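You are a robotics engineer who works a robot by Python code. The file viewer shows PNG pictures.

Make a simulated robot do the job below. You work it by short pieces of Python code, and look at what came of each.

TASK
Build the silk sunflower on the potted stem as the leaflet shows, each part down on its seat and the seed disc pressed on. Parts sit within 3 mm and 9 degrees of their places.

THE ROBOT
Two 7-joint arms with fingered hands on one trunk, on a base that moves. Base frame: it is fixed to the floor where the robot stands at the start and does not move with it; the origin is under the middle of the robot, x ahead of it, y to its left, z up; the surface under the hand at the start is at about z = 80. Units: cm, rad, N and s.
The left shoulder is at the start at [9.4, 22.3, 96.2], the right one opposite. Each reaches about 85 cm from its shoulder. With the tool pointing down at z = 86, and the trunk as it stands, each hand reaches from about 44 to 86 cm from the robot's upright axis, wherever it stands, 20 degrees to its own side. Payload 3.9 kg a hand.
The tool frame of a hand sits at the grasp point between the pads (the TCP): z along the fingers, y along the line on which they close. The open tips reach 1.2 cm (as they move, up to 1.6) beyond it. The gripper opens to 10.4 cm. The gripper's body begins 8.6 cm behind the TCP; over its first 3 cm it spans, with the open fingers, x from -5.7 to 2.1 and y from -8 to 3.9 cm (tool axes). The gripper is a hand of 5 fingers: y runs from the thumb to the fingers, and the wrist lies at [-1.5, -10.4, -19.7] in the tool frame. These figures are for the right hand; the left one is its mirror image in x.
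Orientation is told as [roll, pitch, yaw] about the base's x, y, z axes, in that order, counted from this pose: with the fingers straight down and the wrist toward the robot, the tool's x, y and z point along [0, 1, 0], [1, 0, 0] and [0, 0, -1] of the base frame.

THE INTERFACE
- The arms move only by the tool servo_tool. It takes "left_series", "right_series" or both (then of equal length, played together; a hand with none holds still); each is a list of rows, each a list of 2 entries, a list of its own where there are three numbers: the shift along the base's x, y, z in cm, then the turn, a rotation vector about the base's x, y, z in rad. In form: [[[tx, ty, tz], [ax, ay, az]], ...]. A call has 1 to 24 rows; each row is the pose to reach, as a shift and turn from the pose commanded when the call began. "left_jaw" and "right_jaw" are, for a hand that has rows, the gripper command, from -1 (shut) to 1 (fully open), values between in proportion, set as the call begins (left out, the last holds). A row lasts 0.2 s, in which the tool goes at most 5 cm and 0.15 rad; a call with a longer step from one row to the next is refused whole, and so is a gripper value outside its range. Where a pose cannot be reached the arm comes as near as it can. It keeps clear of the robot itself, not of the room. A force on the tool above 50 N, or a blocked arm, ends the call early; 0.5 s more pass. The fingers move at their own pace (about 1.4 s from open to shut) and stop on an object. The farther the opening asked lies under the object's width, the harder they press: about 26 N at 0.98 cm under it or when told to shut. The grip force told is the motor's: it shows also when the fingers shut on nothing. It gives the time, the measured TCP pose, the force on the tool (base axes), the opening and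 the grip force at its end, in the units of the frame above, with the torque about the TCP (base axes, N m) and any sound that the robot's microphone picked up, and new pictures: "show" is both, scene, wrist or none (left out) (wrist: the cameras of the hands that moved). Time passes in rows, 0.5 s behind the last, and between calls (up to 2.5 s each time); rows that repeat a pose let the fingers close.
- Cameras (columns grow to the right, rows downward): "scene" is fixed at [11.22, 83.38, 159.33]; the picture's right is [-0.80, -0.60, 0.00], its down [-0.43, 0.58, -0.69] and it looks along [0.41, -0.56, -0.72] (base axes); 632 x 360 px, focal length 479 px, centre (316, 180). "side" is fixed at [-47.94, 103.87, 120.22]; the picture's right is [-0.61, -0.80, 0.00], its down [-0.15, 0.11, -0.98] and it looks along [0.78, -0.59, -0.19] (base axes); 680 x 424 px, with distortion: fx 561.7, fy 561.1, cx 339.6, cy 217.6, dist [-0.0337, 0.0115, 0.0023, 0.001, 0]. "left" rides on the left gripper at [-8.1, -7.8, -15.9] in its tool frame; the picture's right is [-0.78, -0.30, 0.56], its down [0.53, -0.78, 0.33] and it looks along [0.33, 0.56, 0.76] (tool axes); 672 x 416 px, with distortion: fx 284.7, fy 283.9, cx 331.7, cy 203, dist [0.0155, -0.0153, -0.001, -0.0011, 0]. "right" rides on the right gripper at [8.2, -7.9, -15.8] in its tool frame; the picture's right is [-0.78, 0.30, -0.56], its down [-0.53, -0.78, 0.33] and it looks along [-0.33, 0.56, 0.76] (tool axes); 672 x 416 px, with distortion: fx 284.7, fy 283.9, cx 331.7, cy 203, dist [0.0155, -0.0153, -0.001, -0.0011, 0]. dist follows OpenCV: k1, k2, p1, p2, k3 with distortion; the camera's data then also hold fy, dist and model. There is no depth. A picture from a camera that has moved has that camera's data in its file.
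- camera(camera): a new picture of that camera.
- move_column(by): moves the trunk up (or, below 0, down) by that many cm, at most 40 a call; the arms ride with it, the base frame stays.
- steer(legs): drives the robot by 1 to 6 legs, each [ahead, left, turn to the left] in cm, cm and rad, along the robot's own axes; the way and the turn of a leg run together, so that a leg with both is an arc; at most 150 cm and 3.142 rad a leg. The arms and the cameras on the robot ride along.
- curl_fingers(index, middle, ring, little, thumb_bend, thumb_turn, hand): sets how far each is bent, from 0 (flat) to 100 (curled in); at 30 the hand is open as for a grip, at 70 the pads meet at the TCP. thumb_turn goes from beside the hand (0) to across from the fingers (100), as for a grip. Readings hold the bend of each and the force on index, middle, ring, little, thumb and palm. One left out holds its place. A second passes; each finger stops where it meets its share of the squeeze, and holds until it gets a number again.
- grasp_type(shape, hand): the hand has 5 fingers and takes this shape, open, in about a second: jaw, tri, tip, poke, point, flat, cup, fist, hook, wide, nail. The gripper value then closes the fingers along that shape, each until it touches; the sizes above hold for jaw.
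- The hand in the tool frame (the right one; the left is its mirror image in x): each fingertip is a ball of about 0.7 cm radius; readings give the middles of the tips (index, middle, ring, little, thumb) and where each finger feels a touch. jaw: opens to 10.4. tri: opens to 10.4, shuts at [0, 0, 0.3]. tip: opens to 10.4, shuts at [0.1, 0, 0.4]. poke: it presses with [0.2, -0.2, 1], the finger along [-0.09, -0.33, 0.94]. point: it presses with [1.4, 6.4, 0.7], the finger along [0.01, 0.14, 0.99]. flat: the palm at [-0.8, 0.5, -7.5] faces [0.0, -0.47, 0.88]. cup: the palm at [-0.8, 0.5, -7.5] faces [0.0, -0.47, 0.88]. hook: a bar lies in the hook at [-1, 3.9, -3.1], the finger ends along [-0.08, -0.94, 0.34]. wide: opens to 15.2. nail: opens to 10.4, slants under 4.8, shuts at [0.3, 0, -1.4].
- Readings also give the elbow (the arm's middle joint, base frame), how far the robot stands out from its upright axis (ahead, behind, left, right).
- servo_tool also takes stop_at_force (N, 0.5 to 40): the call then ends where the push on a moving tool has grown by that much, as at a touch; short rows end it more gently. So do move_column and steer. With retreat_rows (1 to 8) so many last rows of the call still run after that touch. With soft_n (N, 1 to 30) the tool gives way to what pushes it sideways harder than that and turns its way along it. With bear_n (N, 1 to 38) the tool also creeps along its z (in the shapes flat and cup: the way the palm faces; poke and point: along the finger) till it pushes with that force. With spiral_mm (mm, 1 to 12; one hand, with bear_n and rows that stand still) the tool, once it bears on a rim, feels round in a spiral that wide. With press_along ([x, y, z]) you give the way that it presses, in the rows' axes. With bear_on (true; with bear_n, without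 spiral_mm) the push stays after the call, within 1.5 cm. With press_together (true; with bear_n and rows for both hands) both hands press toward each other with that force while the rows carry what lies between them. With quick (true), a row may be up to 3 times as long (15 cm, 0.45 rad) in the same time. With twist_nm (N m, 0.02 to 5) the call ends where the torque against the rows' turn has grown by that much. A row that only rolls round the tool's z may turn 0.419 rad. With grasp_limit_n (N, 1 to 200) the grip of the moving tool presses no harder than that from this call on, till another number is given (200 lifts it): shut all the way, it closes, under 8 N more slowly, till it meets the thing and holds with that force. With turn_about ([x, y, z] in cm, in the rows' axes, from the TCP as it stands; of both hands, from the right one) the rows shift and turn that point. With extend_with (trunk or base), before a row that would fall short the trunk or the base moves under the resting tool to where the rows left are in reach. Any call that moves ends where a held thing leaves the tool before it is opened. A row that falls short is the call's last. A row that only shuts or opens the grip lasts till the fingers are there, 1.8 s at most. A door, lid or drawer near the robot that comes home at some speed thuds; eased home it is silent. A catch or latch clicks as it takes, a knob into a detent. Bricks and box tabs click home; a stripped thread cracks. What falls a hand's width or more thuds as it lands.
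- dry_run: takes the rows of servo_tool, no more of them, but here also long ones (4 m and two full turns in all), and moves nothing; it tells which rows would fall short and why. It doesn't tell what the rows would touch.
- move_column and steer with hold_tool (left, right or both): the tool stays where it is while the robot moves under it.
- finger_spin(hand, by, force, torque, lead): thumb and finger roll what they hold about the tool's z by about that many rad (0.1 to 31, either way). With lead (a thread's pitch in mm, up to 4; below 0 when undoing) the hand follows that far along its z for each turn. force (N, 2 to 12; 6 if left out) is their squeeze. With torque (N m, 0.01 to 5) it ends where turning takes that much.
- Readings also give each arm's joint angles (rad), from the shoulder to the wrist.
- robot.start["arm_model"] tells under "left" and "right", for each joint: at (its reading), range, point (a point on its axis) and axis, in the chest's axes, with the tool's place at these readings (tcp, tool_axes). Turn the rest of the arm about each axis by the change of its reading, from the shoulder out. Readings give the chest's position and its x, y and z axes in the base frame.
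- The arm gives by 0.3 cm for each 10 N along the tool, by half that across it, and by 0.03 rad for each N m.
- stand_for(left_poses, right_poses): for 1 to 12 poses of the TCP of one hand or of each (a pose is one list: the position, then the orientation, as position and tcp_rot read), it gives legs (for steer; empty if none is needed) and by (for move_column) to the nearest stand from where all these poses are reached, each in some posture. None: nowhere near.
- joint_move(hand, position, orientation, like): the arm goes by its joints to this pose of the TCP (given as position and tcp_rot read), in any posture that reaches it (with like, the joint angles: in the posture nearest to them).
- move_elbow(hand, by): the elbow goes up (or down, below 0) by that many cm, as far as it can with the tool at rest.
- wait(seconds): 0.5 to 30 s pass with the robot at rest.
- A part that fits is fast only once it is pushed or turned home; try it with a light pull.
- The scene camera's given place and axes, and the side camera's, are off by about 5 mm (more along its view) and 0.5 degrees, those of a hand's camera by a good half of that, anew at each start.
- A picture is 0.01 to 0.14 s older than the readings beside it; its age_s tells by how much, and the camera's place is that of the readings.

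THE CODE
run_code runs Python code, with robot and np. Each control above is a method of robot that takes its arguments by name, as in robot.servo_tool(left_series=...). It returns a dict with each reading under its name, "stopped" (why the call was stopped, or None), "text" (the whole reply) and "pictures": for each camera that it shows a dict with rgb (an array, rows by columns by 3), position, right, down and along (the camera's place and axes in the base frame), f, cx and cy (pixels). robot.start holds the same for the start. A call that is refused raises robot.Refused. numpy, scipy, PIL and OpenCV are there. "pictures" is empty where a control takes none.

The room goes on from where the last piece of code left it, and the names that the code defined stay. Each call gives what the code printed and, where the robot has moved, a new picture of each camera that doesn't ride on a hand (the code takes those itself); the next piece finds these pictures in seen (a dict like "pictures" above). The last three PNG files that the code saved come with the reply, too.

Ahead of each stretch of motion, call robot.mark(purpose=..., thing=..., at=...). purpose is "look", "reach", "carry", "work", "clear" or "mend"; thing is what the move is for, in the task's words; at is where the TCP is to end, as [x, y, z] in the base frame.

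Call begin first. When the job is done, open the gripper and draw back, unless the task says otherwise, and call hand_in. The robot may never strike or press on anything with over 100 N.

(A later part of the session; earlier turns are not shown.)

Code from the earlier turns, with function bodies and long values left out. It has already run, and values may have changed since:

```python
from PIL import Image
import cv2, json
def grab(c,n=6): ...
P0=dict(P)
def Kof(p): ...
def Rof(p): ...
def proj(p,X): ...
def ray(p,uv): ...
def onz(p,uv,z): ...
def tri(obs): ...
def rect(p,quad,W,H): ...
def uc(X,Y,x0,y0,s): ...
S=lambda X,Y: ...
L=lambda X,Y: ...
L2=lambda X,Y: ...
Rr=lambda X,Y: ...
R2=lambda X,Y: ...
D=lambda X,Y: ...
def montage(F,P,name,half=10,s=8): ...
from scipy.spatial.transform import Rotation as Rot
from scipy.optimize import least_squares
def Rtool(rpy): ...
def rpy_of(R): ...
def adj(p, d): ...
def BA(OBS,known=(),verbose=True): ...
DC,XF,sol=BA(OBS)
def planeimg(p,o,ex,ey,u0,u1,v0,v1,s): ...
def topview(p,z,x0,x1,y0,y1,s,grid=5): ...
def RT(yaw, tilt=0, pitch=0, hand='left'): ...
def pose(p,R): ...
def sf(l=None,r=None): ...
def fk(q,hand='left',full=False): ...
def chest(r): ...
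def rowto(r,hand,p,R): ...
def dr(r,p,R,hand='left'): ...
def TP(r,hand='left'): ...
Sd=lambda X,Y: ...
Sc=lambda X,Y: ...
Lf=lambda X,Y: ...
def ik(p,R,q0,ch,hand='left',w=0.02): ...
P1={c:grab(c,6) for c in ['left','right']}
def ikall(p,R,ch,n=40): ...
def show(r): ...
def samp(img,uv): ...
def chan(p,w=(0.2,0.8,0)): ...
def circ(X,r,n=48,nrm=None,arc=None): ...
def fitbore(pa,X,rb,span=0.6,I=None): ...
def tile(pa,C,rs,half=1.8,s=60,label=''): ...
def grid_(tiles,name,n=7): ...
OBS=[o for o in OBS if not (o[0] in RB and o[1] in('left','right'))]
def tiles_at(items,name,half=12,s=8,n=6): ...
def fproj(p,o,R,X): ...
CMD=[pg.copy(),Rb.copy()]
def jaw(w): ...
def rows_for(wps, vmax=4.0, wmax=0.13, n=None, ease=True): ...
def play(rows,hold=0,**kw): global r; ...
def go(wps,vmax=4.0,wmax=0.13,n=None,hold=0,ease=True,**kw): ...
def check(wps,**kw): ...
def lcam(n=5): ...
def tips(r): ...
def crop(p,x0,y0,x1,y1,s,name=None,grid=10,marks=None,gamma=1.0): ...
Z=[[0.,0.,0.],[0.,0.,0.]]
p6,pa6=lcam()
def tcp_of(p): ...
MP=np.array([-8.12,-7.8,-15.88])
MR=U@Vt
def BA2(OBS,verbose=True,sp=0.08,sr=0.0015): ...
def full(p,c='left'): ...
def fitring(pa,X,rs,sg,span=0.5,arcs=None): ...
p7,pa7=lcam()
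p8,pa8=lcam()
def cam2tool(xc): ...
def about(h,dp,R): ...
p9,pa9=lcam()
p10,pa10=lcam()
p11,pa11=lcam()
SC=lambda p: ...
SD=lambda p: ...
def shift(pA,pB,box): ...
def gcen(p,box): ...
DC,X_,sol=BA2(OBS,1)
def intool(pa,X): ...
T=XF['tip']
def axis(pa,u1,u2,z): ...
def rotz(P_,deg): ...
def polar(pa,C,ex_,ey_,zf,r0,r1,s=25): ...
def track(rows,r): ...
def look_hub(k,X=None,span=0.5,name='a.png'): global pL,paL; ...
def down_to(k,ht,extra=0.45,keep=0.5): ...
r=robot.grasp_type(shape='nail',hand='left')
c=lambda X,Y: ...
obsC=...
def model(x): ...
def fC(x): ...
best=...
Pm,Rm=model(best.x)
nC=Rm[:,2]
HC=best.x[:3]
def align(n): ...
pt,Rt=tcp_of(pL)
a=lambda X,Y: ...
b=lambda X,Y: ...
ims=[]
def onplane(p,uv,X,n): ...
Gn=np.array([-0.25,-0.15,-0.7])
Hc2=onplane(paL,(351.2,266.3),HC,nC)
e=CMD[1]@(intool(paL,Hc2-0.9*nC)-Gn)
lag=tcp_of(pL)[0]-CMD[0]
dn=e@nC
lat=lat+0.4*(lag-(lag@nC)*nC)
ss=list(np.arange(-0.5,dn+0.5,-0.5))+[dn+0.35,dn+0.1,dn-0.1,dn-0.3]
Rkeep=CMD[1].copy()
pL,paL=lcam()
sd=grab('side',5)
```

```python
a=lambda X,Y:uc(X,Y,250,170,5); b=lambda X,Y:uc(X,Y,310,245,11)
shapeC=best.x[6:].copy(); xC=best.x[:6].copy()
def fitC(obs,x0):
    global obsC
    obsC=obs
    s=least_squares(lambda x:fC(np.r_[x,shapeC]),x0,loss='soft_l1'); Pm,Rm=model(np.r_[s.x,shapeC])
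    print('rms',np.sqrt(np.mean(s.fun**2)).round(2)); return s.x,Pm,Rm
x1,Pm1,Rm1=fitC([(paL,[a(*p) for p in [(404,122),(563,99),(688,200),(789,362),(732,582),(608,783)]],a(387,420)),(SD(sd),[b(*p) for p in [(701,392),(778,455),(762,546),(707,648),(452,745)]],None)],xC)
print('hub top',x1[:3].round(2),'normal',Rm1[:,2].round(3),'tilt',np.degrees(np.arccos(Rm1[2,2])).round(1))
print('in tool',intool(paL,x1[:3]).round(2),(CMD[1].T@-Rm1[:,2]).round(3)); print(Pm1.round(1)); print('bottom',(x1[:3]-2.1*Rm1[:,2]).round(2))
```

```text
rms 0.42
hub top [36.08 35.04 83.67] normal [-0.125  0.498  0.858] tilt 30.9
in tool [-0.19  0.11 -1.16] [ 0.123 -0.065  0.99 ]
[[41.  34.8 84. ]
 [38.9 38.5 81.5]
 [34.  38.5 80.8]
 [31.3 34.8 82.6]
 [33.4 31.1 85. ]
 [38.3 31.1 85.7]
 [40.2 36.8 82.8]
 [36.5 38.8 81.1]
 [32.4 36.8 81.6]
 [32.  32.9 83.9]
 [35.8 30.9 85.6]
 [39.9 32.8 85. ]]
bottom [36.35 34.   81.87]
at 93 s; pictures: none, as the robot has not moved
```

```python
robot.mark(purpose='carry',thing='calyx',at=[float(T[0]),float(T[1]),104.0])
play([[list(map(float,s_*(nC+[0,0,1])/1.91)),[0,0,0]] for s_ in (0.2,0.5,0.9,1.4,1.8)],left_jaw=-1,grasp_limit_n=3.5); CMD[1]=Rkeep
print(r['left_fingertips'],r['left_bend'])
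pL,paL=lcam(); sd=grab('side',5)
crop(paL,250,170,450,370,5,'a.png',gamma=0.55,marks=np.vstack([proj(paL,tips(r))]))
crop(sd,310,245,400,325,11,'b.png',gamma=0.6)
```

```text
stop: None | t 94.5 pos [36.28, 35.18, 84.34] rot [-0.145, -0.596, -1.286] F [0.0, -0.9, -0.7] T [0.01, -0.01, 0.01]
  w 1.49 grip 3.4 ff [2.1, 0.0, 0.1, 0.0, 2.1, 0.1] idx [-0.3, 1.44, -1.37] thumb [-0.22, -1.16, -1.62] q [1.47, 1.494, -1.847, 2.114, 2.845, -0.679, -1.709] elbow [12.44, 70.78, 106.75]
  > left_touch: [[0.08, 0.95, -0.89], -, -, -, [0.12, -0.68, -0.81]]
  > left joints allow a turn about the tool's z of: [2.618, -0.524]
[[-0.3, 1.44, -1.37], [0.76, -0.39, -5.52], [2.47, -0.57, -6.25], [3.57, -0.74, -6.75], [-0.22, -1.16, -1.62]] [73.0, 98.0, 99.0, 100.0, 50.0, 100.0]
at 95 s; pictures: scene, side, a.png, b.png
```

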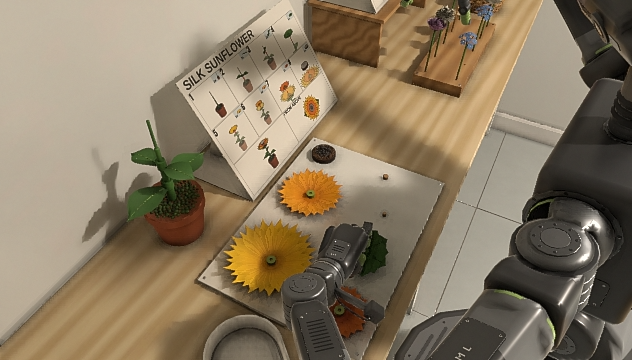

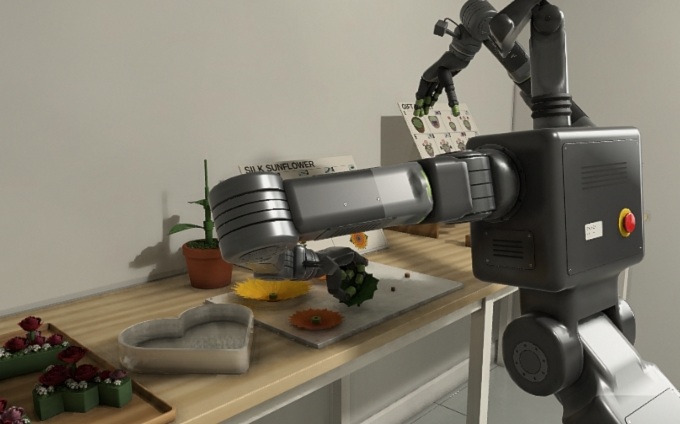

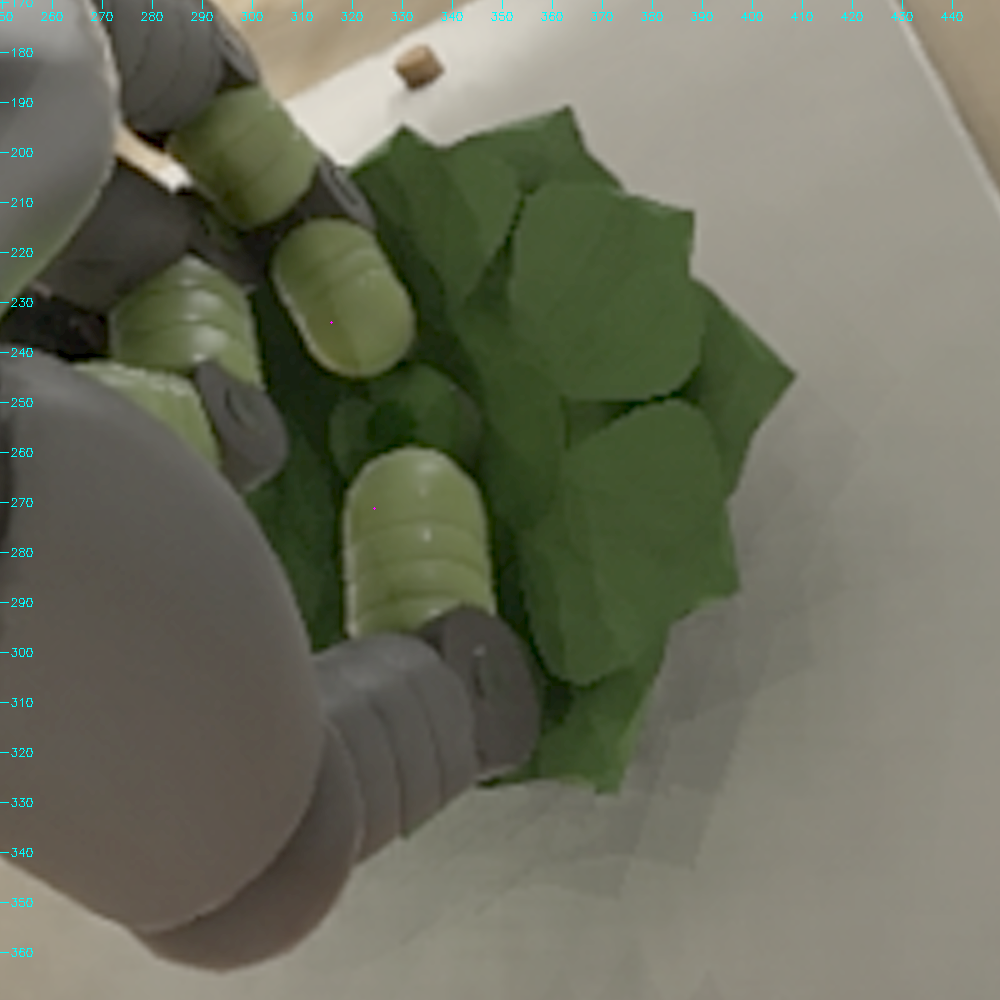

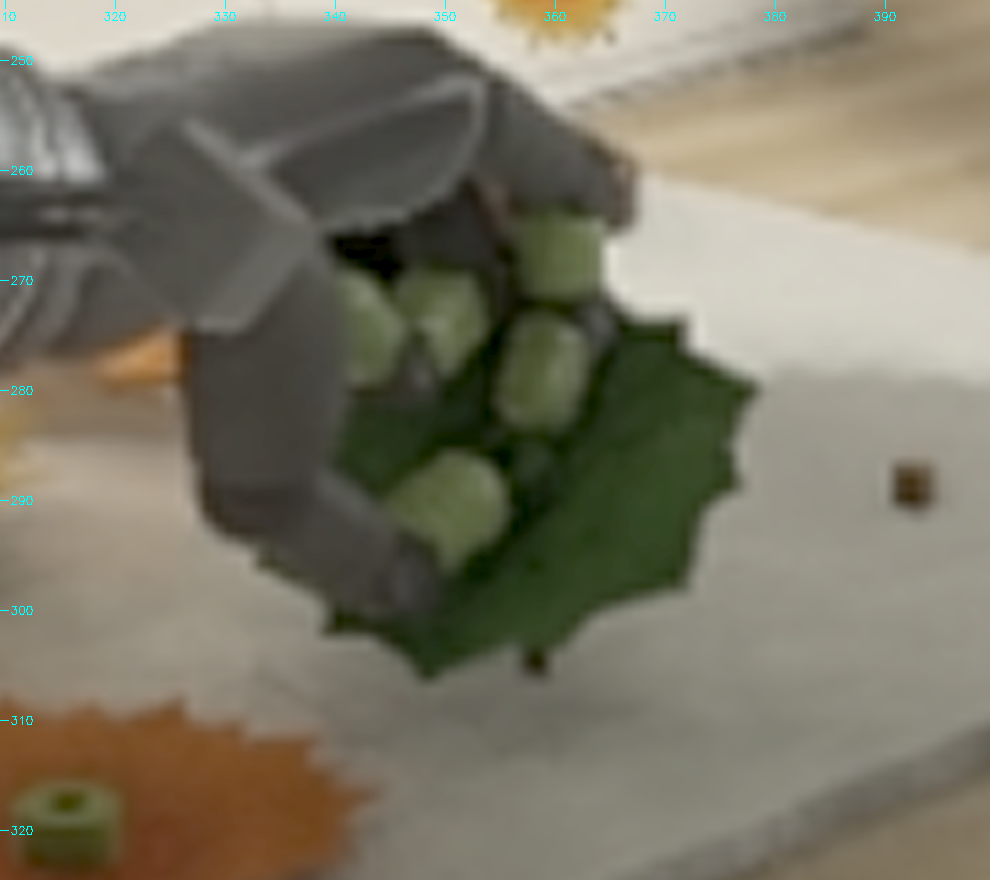

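```python
x0=x1.copy(); x0[:3]+=[-0.1,0.6,1.6]
x2,Pm2,Rm2=fitC([(paL,[a(*p) for p in [(405,126),(570,105),(695,212),(796,375),(739,592),(618,794)]],a(391,421)),(SD(sd),[b(*p) for p in [(686,316),(762,387),(745,486),(690,588),(428,682),(320,632),(253,563)]],None)],x0)
def tool_R(pa):  # tool orientation belonging to a calibrated left picture
    return Rof(pa).T@Rot.from_rotvec(DC['left'][3:]).as_matrix().T@MR
hT=intool(paL,x2[:3]); RmT=tool_R(paL).T@Rm2; print('in tool',hT.round(2),(-RmT[:,2]).round(3))
def level(yaw,nT):
    # hand orientation with that yaw that brings the part's axis nT (tool frame, upward) upright
    R=RT(yaw,0); return align(R@nT).T@R
Rl=level(-62,RmT[:,2]); print(np.degrees(rpy_of(Rl)))
Hn=x2[:3]+[1.0,0.5,1.2]
go([(Hn-Rl@hT,Rl)],vmax=2,wmax=0.11)
pL,paL=lcam(); sd=grab('side',5)
PmT=(Pm2-x2[:3])@Rm2@RmT.T+hT
def tool2base(pa,P_):
    R=tool_R(pa); d=DC['left']; o=pa['position']-R@(MP+MR.T@d[:3]); return o+np.array(P_)@R.T
crop(paL,250,170,450,370,5,'a.png',gamma=0.55,marks=np.vstack([proj(paL,tool2base(paL,PmT)),proj(paL,tool2base(paL,hT))]))
crop(sd,305,235,395,315,11,'b.png',gamma=0.6,marks=proj(SD(sd),tool2base(paL,PmT)))
```

```text
rms 0.47
in tool [-0.25  0.02 -1.24] [ 0.182 -0.042  0.982]
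[-10.48821432  -2.40565317 -61.77916886]
stop: None | t 96.3 pos [36.98, 36.06, 84.87] rot [-0.185, -0.039, -1.076] F [-0.4, -0.1, 0.4] T [-0.03, -0.01, -0.02]
  w 1.49 grip 3.4 ff [1.9, 0.0, 0.0, 0.1, 1.9, 0.0] idx [-0.3, 1.44, -1.37] thumb [-0.22, -1.16, -1.62] q [1.724, 1.398, -1.792, 2.278, 1.822, -0.796, -0.304] elbow [15.72, 70.36, 108.32]
  > left_touch: [[0.21, 0.98, -0.88], -, -, -, [0.2, -0.73, -0.77]]
  > left joints allow a turn about the tool's z of: [3.316, -0.698]
at 96 s; pictures: scene, side, a.png, b.png
```

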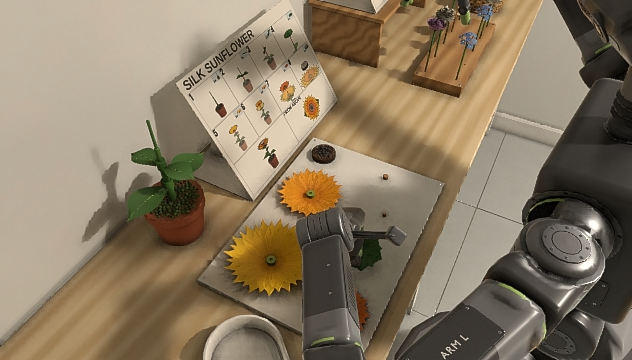

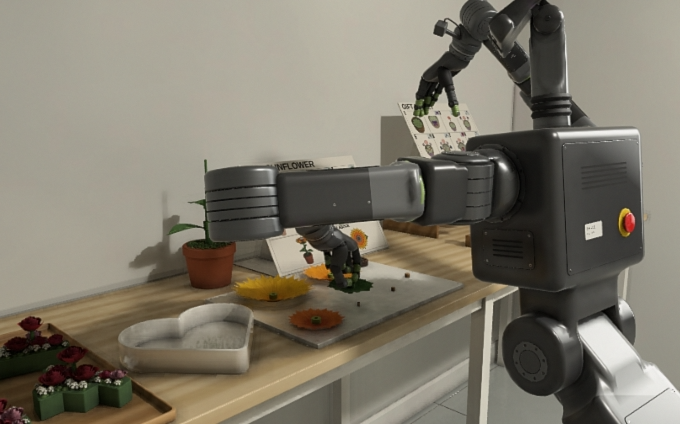

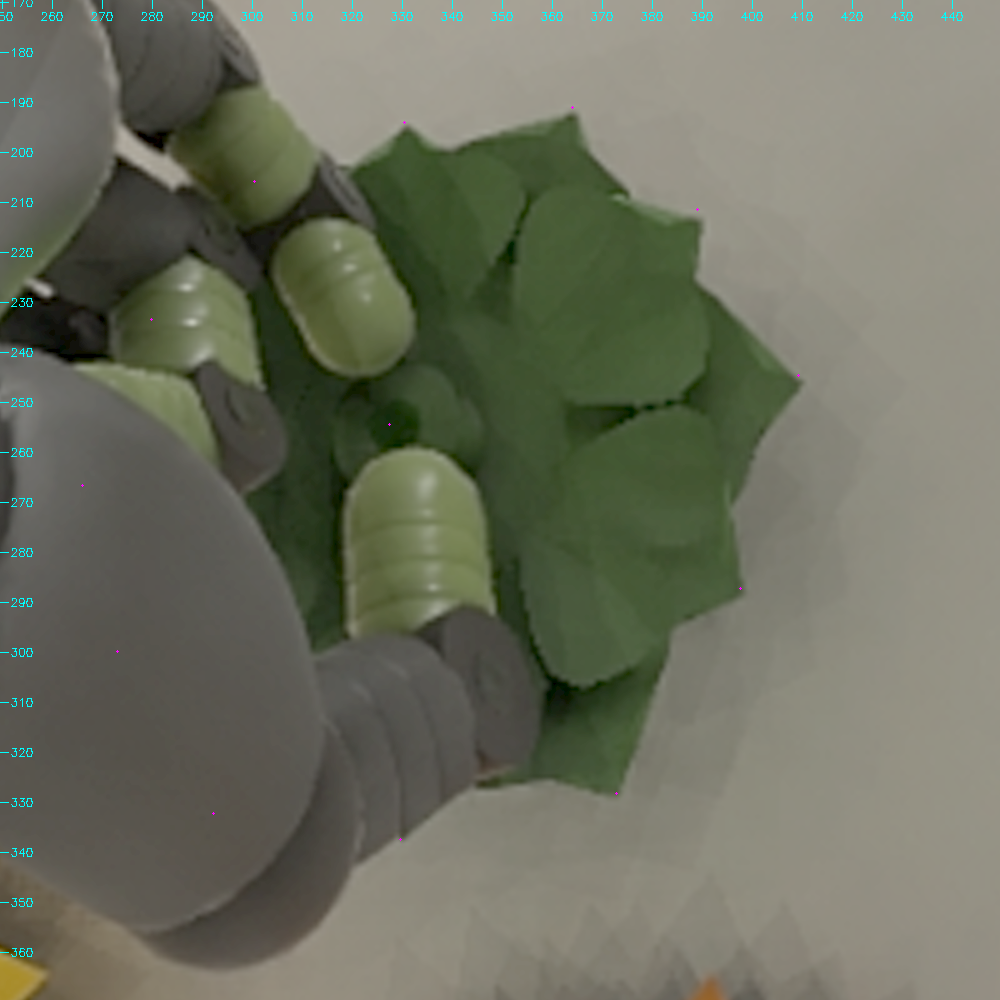

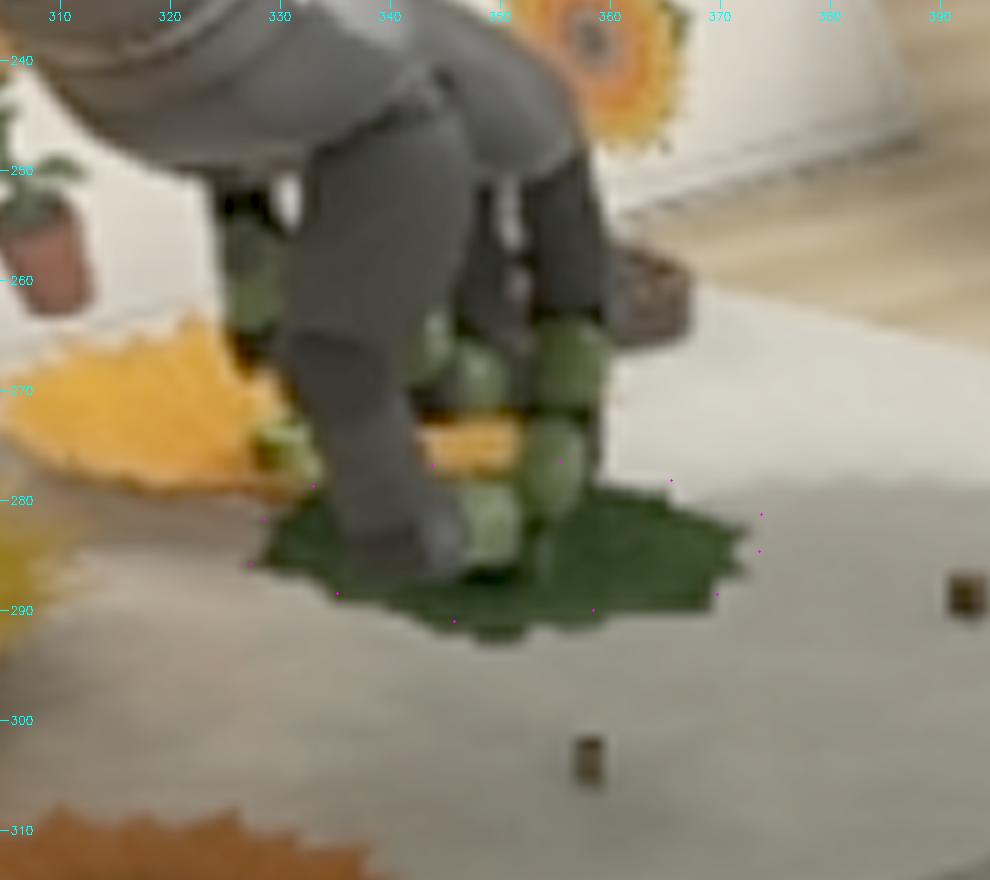

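```python
pA=pL
r=robot.wait(seconds=3); show(r)
pL,paL=lcam()
def flow(pA,pB,box):
    x0,y0,x1,y1=box
    A=cv2.cvtColor(pA['f32'],cv2.COLOR_RGB2GRAY); B=cv2.cvtColor(pB['f32'],cv2.COLOR_RGB2GRAY)
    W=np.array([[1,0,x0],[0,1,y0]],np.float32)
    cc,W=cv2.findTransformECC(np.ascontiguousarray(A[y0:y1,x0:x1]),B,W,cv2.MOTION_TRANSLATION,(3,100,1e-6),None,1)
    return (W[:,2]-[x0,y0]).round(2)
for bx in [(395,232,415,258),(355,185,372,200),(362,318,380,334),(321,246,337,258),(320,262,350,290),(303,215,335,243)]: print(bx,flow(pA,pL,bx))
crop(paL,290,200,370,300,10,'a.png',gamma=0.45)
```

```text
stop: None | t 99.3 pos [36.95, 36.08, 84.87] rot [-0.183, -0.04, -1.078] F [-0.4, 0.3, -0.8] T [0.0, 0.02, 0.01]
  w 1.49 grip 3.5 ff [1.9, 0.0, 0.1, 0.0, 1.9, 0.1] idx [-0.3, 1.44, -1.37] thumb [-0.22, -1.16, -1.62] q [1.724, 1.4, -1.792, 2.278, 1.826, -0.796, -0.307] elbow [15.72, 70.36, 108.32]
  > left_touch: [[0.18, 1.0, -0.77], -, -, -, [0.21, -0.76, -0.8]]
(395, 232, 415, 258) [-0.03  0.03]
(355, 185, 372, 200) [ 0.01 -0.01]
(362, 318, 380, 334) [ 0.02 -0.  ]
(321, 246, 337, 258) [ 0.07 -0.04]
(320, 262, 350, 290) [ 0.01 -0.  ]
(303, 215, 335, 243) [-0.02 -0.03]
at 99 s; pictures: scene, side, a.png
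```

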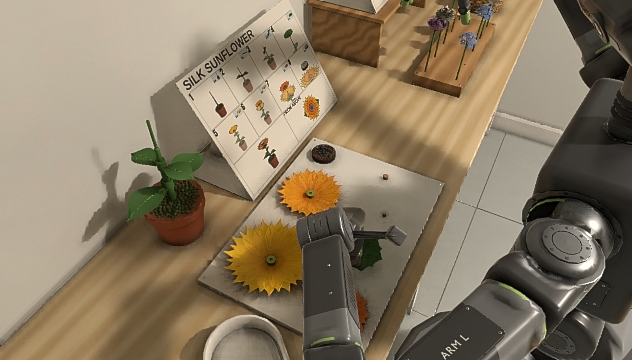

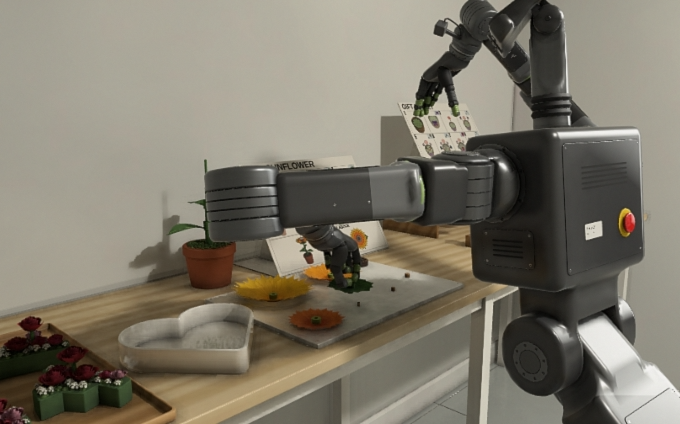

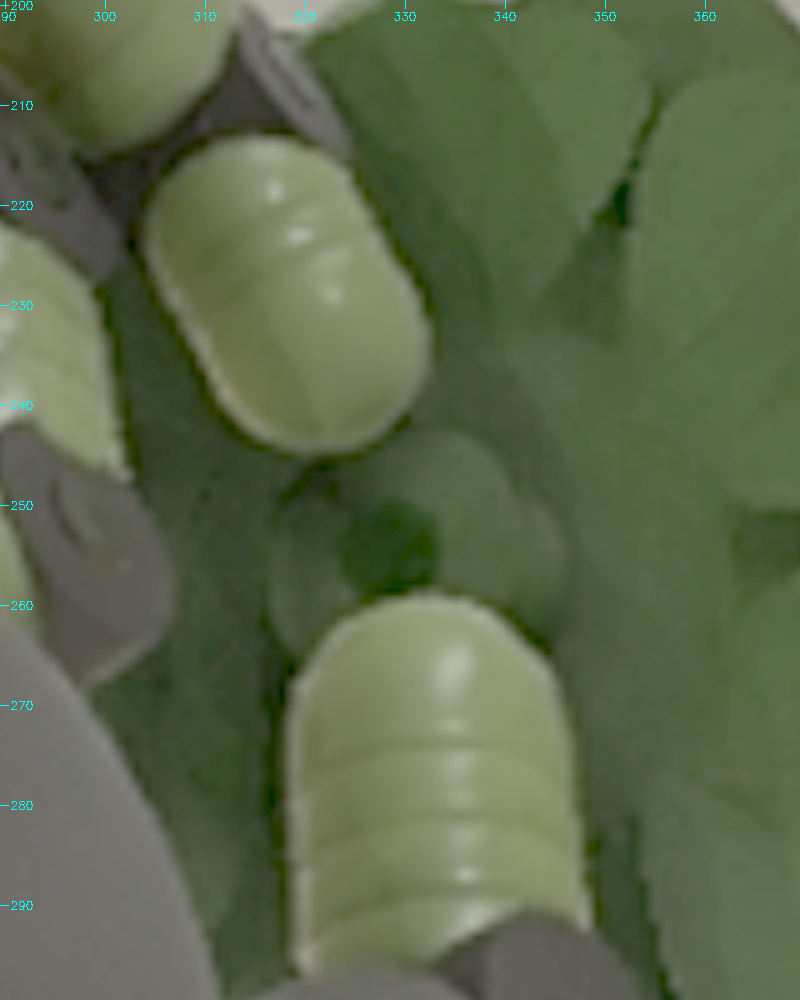

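```python
a=lambda X,Y:uc(X,Y,250,170,5); b=lambda X,Y:uc(X,Y,305,235,11)
Rb0=tool_R(paL)@RmT
x3,Pm3,Rm3=fitC([(paL,[a(*p) for p in [(408,125),(576,112),(703,219),(803,381),(742,591),(619,797)]],(328.5,254.2)),(SD(sd),[b(*p) for p in [(243,568),(750,527),(750,573),(712,611),(671,490)]],None)],np.r_[tool2base(paL,hT),Rot.from_matrix(Rb0).as_rotvec()])
hT=intool(paL,x3[:3]); RmT=tool_R(paL).T@Rm3; print('in tool',hT.round(2),(-RmT[:,2]).round(3))
def phase(yaw,RmT): v=level(yaw,RmT[:,2])@RmT[:,0]; return np.degrees(np.arctan2(v[1],v[0]))
def best_yaw(RmT,n,near=25):
    per=360/n; d=((-80.8-phase(near,RmT))+per/2)%per-per/2; return near+d
yp=best_yaw(RmT,6); print('yaw',yp)
yp=float(np.clip(yp,12,45)); Rp=level(yp,RmT[:,2])
APEX=109.1
def hover(hT,Rp,height,gap): return np.array([T[0],T[1],APEX+gap+height])-Rp@hT
hv=hover(hT,Rp,2.1,0.6)
wps=[(CMD[0]+[1.5,1,4],level(-58,RmT[:,2])),([48,42,102],level(-25,RmT[:,2])),([62,48,113],level(yp-10,RmT[:,2])),(hv+[-0.3,0,2.6],Rp),(hv+[0,0,1.3],Rp),(hv,Rp)]
rows=check(wps[:4],vmax=3.2,wmax=0.11)
for o in track(rows,r)[-1:]: print(*o)
```

```text
rms 0.44
in tool [-0.23  0.05 -1.09] [ 0.216 -0.032  0.976]
yaw 27.482405884403846
19 rows: every row is in reach
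[ 71.  50. 113.] [ 2.16  0.7  -1.66  1.02  1.41 -1.33  0.87] 0.0 [ 32.  58. 121.]
at 99 s; pictures: scene, side
```

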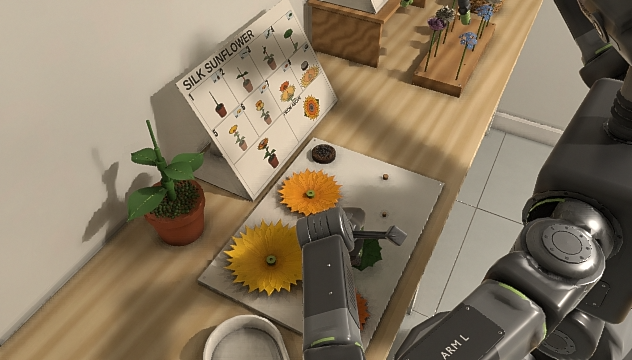

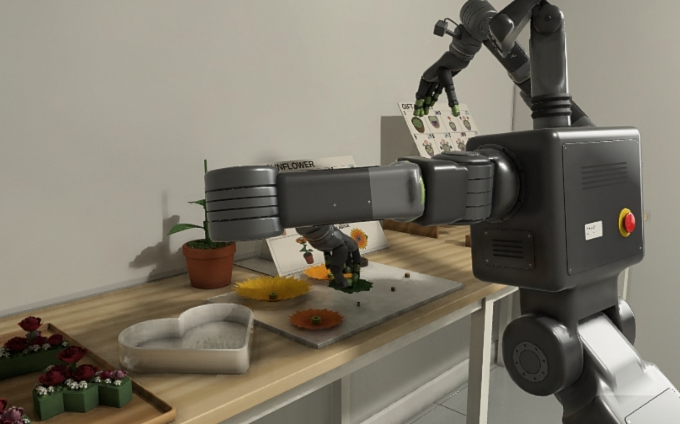

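```python
def carry(wps,hv,vmax=3.2,wmax=0.11):
    rows=rows_for(wps,vmax,wmax); rv=rows[-1][1]
    for dz in (1.8,1.0,0.4,0.0): rows.append([list(map(float,hv+[0,0,dz]-CMD[0])),rv])
    print(len(rows),'rows'); return play(rows)
robot.mark(purpose='carry',thing='calyx',at=[float(hv[0]),float(hv[1]),103.9])
carry(wps[:4],hv)
pL,paL=lcam(); sd=grab('side',8); sc=grab('scene',5)
crop(paL,0,0,672,416,2.2,'a.png',gamma=0.7,grid=40,marks=np.vstack([proj(paL,np.array([XF[k] for k in ['lf1','lf2','lf3','lf4','tip']]))]))
crop(sd,175,125,240,185,14,'b.png',gamma=0.6)
crop(sc,110,85,190,165,10,'c.png',gamma=0.6)
print(tcp_of(pL)[0],CMD[0])
```

```text
23 rows
stop: None | t 104.3 pos [71.48, 50.73, 110.23] rot [-0.218, -0.03, 0.485] F [0.0, 0.1, 1.3] T [-0.01, 0.01, 0.0]
  w 1.5 grip 3.7 ff [2.2, 0.0, 0.0, 0.0, 2.0, 0.0] idx [-0.3, 1.44, -1.37] thumb [-0.22, -1.16, -1.62] q [2.129, 0.737, -1.693, 1.082, 1.4, -1.278, 0.913] elbow [31.26, 58.59, 119.42]
  > left_touch: [[0.09, 1.03, -0.85], -, -, -, [0.17, -0.72, -0.82]]
  > left joints allow a turn about the tool's z of: [1.222, -0.873]
[ 71.4830074   50.40347564 110.15627046] [ 71.55120145  50.45643407 110.68793646]
at 104 s; pictures: scene, side, a.png, b.png, c.png
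```

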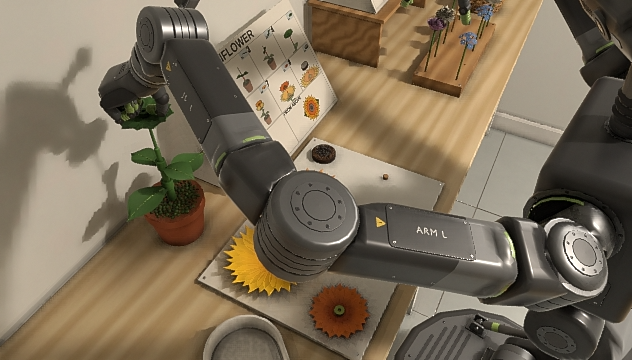

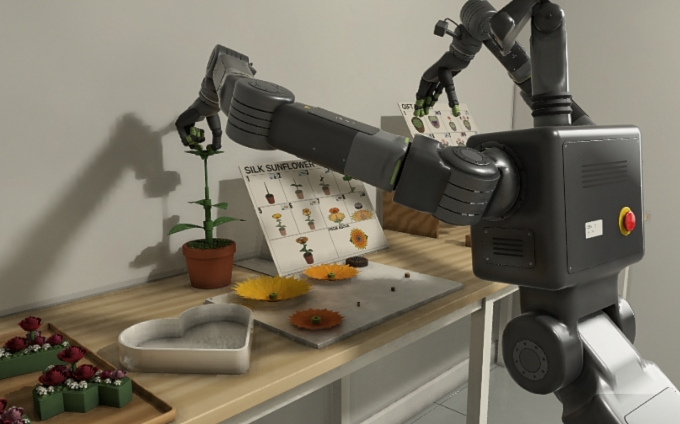

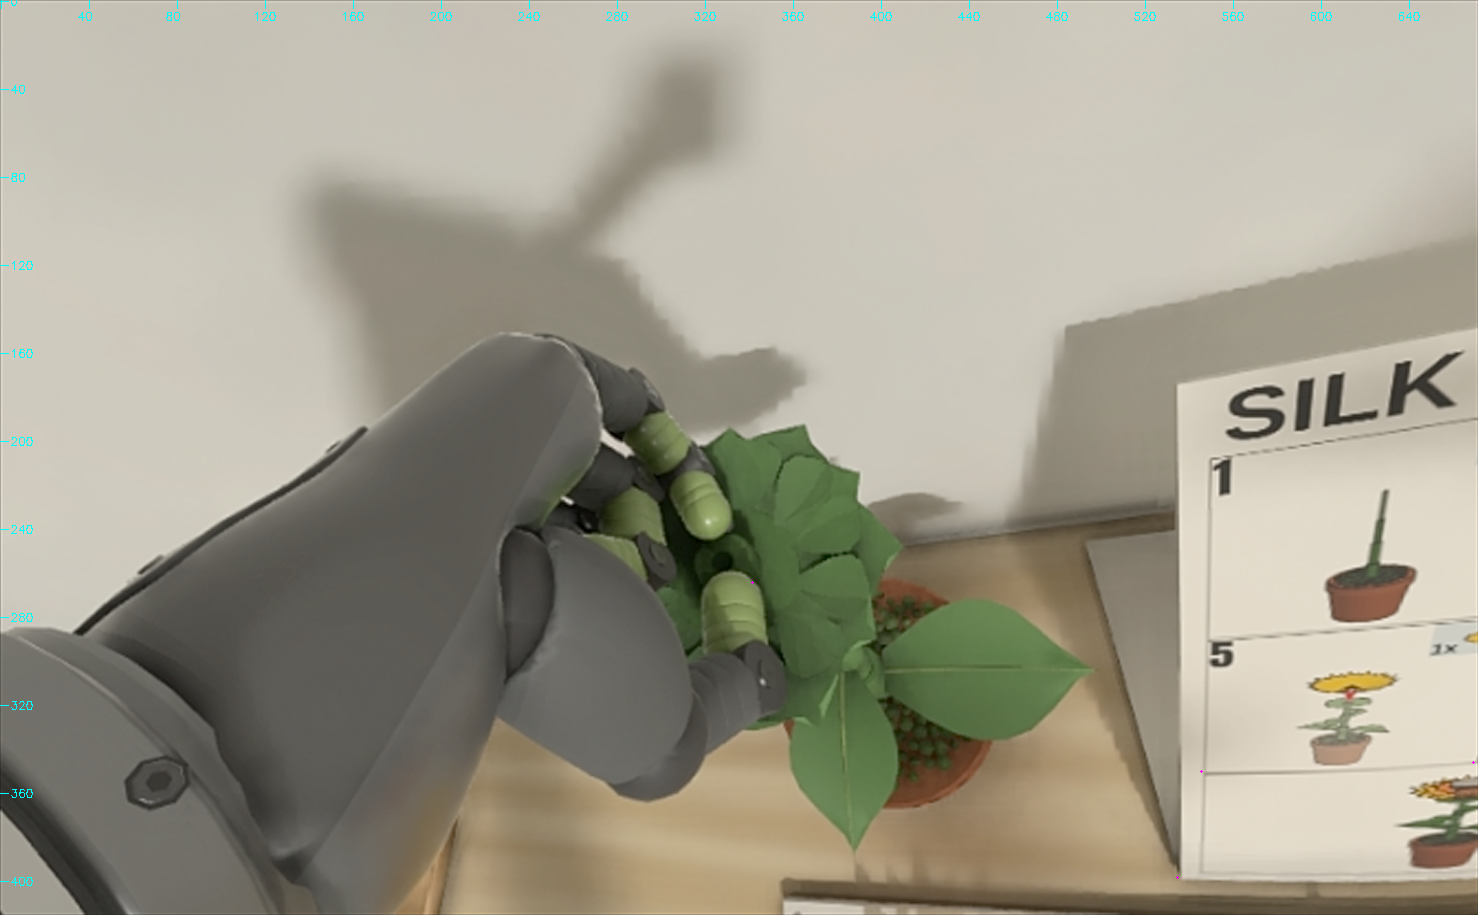

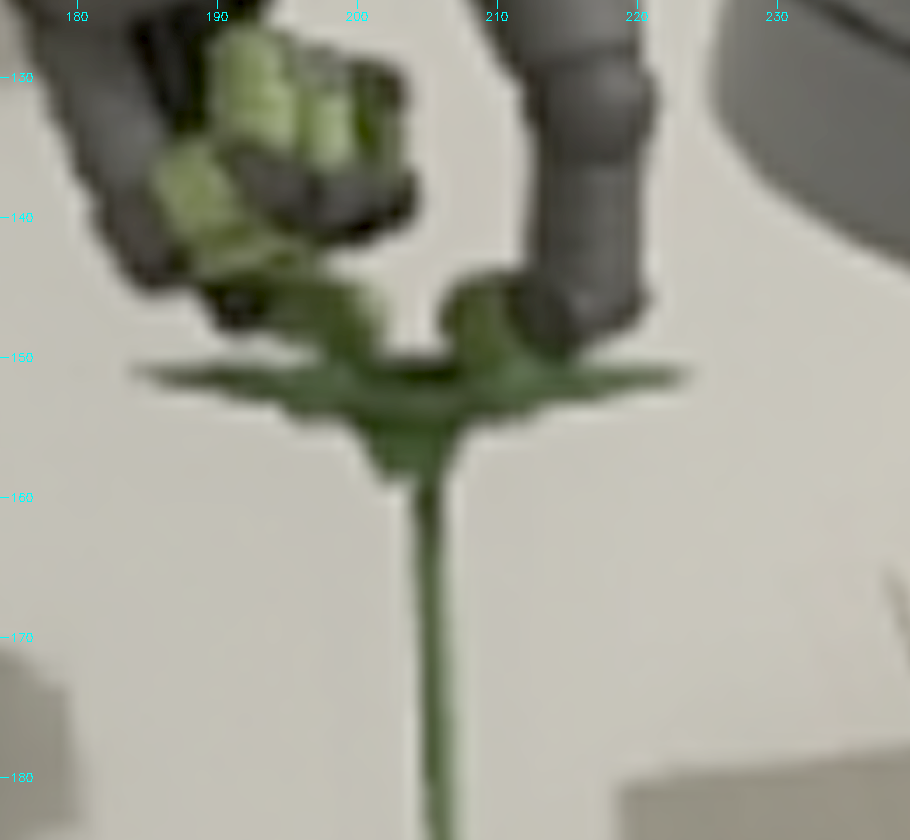

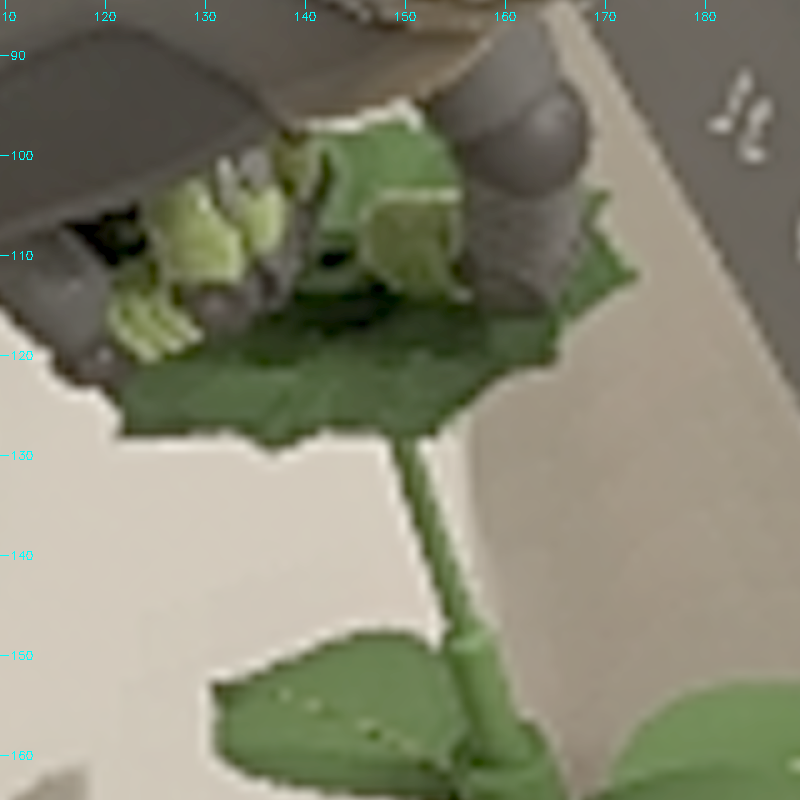

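```python
ex=XF['lf2']-XF['lf4']; ex/=np.linalg.norm(ex); n=np.cross(ex,XF['lf3']-XF['lf2']); n/=np.linalg.norm(n); ey=np.cross(n,ex); LO=XF['lf4'].copy()
Image.fromarray(np.hstack([planeimg(full(p_),LO,ex,ey,-2,14,-22,10,25) for p_ in [p6,p8,p11]]+[planeimg(paL,LO,ex,ey,-2,14,-22,10,25)])).save('a.png')
```

```text
at 104 s; pictures: a.png
```

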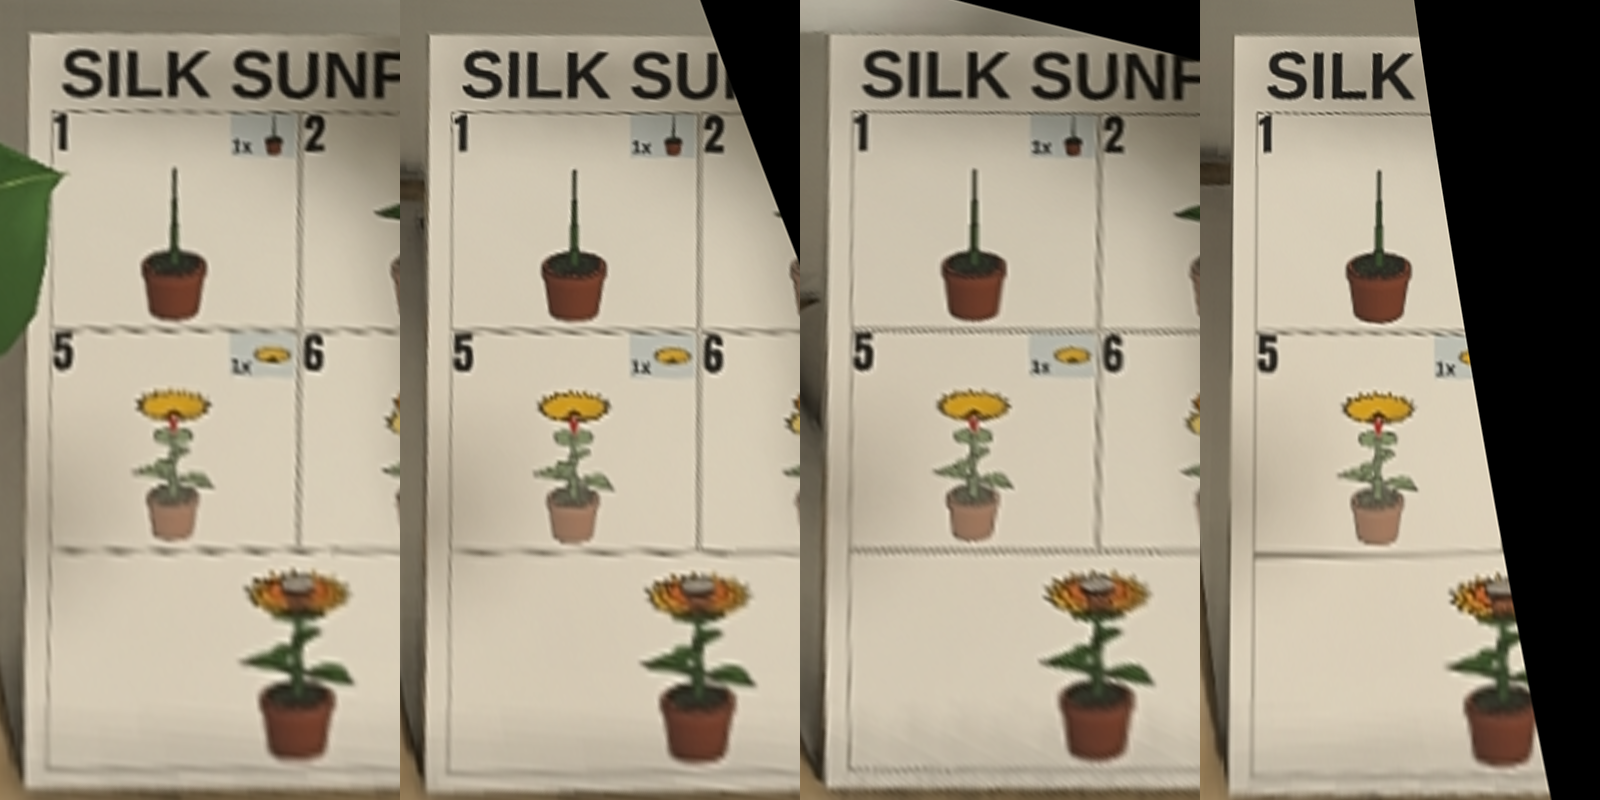

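```python
PT={'pS':(1.5,-19,1.1,1.3),'pK':(5.3,-19,1.3,1.3),'p1':(0.55,-16.6,0.6,1.0),'ppot1':(5.0,-10.6,1.8,1.8),'p5':(0.6,-7.9,0.65,1.0),'pyel':(4.9,-5.7,1.9,1.2),'ppot5':(4.9,-2.3,1.9,2.0),'pleaf':(8.7,4.3,1.2,1.0),'pflo':(9.9,1.8,2.4,1.3),'ppotF':(9.9,6.8,2.0,1.9),'pU':(9.3,-19,1.6,1.3),'p2':(10.6,-16.6,0.8,1.0),'p6':(10.5,-7.9,0.8,1.0)}
SS=25; refp=full(p8)
def patch(pa,u,v,hu,hv_):
    U,V=np.meshgrid(np.arange(u-hu,u+hu,1/SS),np.arange(v-hv_,v+hv_,1/SS)); X=LO+U[...,None]*ex+V[...,None]*ey
    uv=proj(pa,X.reshape(-1,3)).reshape(U.shape+(2,)).astype(np.float32)
    ok=(uv[...,0].min()>1)and(uv[...,0].max()<670)and(uv[...,1].min()>1)and(uv[...,1].max()<414)
    g=np.log(pa['f32']@np.array([0.2,0.4,0.4],np.float32)+25).astype(np.float32)
    return cv2.GaussianBlur(cv2.remap(g,uv[...,0],uv[...,1],cv2.INTER_CUBIC),(0,0),1.8),ok
REF={k:patch(refp,*v)[0] for k,v in PT.items()}
def match(pa,skip=()):
    out={}
    for k,(u,v,hu,hv_) in PT.items():
        if k in skip or not patch(pa,u,v,hu+0.1,hv_+0.1)[1]: continue
        m=0.6; B,_=patch(pa,u,v,hu+m,hv_+m); res=cv2.matchTemplate(B,REF[k],cv2.TM_CCOEFF_NORMED)
        j,i=np.unravel_index(res.argmax(),res.shape)
        if res[j,i]<0.85 or i in(0,res.shape[1]-1) or j in (0,res.shape[0]-1): continue
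        di=0.5*(res[j,i-1]-res[j,i+1])/(res[j,i-1]-2*res[j,i]+res[j,i+1]); dj=0.5*(res[j-1,i]-res[j+1,i])/(res[j-1,i]-2*res[j,i]+res[j+1,i])
        out[k]=proj(pa,LO+(u+(i+di)/SS-m)*ex+(v+(j+dj)/SS-m)*ey)[0]
    return out
for k,(u,v,_,_) in PT.items(): XF[k]=LO+u*ex+v*ey
OBS=[o for o in OBS if o[0] not in PT]
for nm,p_ in [('0',P0['left']),('1',P1['left']),('6',p6),('7',p7),('8',p8),('9',p9),('10',p10),('11',p11),('now',pL)]:
    m=match(full(p_)); print(nm,list(m))
    for k,uv in m.items(): OBS.append((k,'left',p_,uv,0.15))
DC,X_,sol=BA2(OBS,0); XF.update(X_); print(DC['left'].round(4),XF['tip'].round(2),np.sqrt(np.mean(sol.fun**2)))
for p_ in [p6,p7,p8,p9,p11,pL]: print(p_['e'].round(4))
for o in OBS:
    if o[0]=='tip': print(o[1],(proj(full(o[2],o[1]),XF['tip'])[0]-o[3]).round(2))
T=XF['tip']; pf=full(pL)
crop(pf,305,230,365,285,14,'a.png',gamma=0.45,marks=proj(pf,[T+[0,0,2.25],T+[0,0,0.2]]))
```

```text
0 ['pS', 'p1', 'ppot1', 'p5', 'pyel', 'ppot5', 'pleaf', 'pflo', 'ppotF', 'p6']
1 ['p1', 'ppot1', 'p5', 'pyel', 'ppot5', 'pleaf', 'pflo', 'ppotF', 'p6']
6 ['pS', 'pK', 'p1', 'ppot1', 'p5', 'pyel', 'ppot5', 'pleaf', 'pflo', 'ppotF', 'p2', 'p6']
7 ['pS', 'pK', 'p1', 'ppot1', 'p5', 'pyel', 'ppot5', 'pleaf', 'pflo', 'ppotF', 'p2', 'p6']
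8 ['pS', 'pK', 'p1', 'ppot1', 'p5', 'pyel', 'ppot5', 'pleaf', 'pflo', 'ppotF', 'p6']
9 ['pS', 'pK', 'p1', 'ppot1', 'p5', 'pyel', 'ppot5', 'pleaf', 'pflo', 'ppotF', 'p2', 'p6']
10 ['p1', 'ppot1', 'p5', 'pyel', 'ppot5', 'pleaf', 'pflo', 'ppotF']
11 ['pS', 'pK', 'p1', 'ppot1', 'p5', 'pyel', 'ppot5', 'pleaf', 'pflo', 'ppotF', 'p2', 'p6']
now ['pS', 'p1', 'ppot1', 'p5', 'pyel', 'ppot5', 'pleaf']
[-0.0579 -0.1658  0.7008  0.0006  0.003   0.0039] [ 71.6   50.47 108.84] 0.49885820869203706
[ 0.0775  0.0457  0.0392 -0.0005 -0.0004  0.0008]
[ 0.0709  0.1142 -0.1276 -0.0005  0.0016 -0.    ]
[-0.0661 -0.1329 -0.0448  0.0011  0.     -0.0006]
[-0.0337  0.0696  0.0531 -0.0006 -0.0011 -0.0005]
[ 0.0976 -0.0185  0.0717  0.0006  0.001  -0.0004]
[-0.0929 -0.0055  0.0271  0.0002 -0.0009  0.0001]
scene [-0.18 -0.07]
side [0.27 0.06]
left [0.05 0.02]
left [-0.21 -0.12]
left [ 0.04 -0.18]
left [-0.    0.15]
left [-0.07  0.08]
left [ 0.08 -0.01]
at 104 s; pictures: a.png
```

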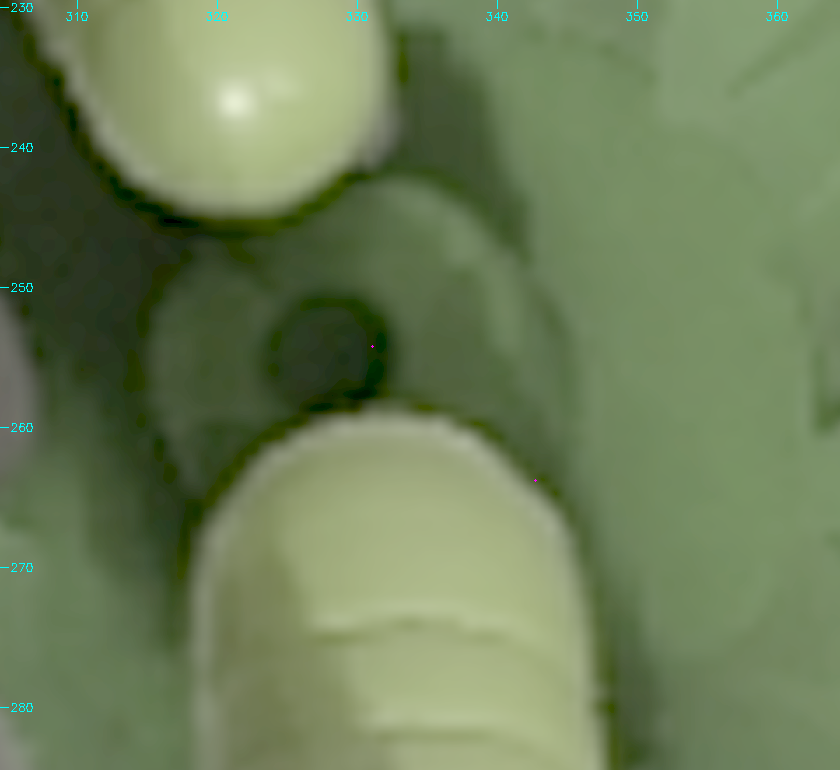

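```python
crop(pf,310,180,430,340,7,'a.png',gamma=0.6)
Ht,res=tri([(pf,(328.1,255.4)),(SC(sc),(142.8,110.3)),(SD(sd),(203.8,150.1))]); print(Ht.round(2),res,(T-Ht).round(2))
for z in (110.9,111.0,111.1,111.2): print(z,(T-onz(pf,(328.1,255.4),z)).round(2),(T-onz(SC(sc),(142.8,110.3),z)).round(2),proj(SD(sd),[T[0],T[1],z]).round(1))
b=lambda X,Y:uc(X,Y,175,125,14); c=lambda X,Y:uc(X,Y,110,85,10); a=lambda X,Y:uc(X,Y,0,0,2.2)
x4,Pm4,Rm4=fitC([(pf,[a(*p) for p in [(729,429),(805,425),(860,473),(902,547),(820,724)]],(328.1,255.4)),(SD(sd),[b(*p) for p in [(128,372),(692,376)]],None),(SC(sc),[c(*p) for p in [(115,436),(273,452),(432,440),(558,362),(639,275),(608,188)]],(142.8,110.3))],np.r_[Ht,Rot.from_matrix(tool_R(pf)@RmT).as_rotvec()])
print(x4[:3].round(2),Rm4[:,2].round(3),'bottom',(x4[:3]-2.05*Rm4[:,2]).round(2),proj(SD(sd),x4[:3]-2.05*Rm4[:,2]),proj(SD(sd),T+[0,0,0.2]))
crop(sd,192,143,218,168,30,'b.png',gamma=0.8,grid=2)
```

```text
[ 71.57  50.71 111.05] [array([-0.1, -0.6]), array([0.1, 0.3]), array([ 0.1, -0.1])] [ 0.02 -0.23 -2.2 ]
110.9 [ 0.02 -0.29 -2.06] [-0.24 -0.08 -2.06] [[204.9 150.6]]
111.0 [ 0.05 -0.24 -2.16] [-0.11 -0.15 -2.16] [[204.9 150.1]]
111.1 [ 0.08 -0.19 -2.26] [ 0.01 -0.22 -2.26] [[204.8 149.7]]
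111.2 [ 0.11 -0.14 -2.36] [ 0.13 -0.28 -2.36] [[204.8 149.2]]
rms 0.47
[ 71.53  50.64 111.17] [-0.004 -0.024  1.   ] bottom [ 71.54  50.69 109.12] [[204.4348079  158.52224964]] [[205.23206721 158.77908801]]
at 104 s; pictures: a.png, b.png
```

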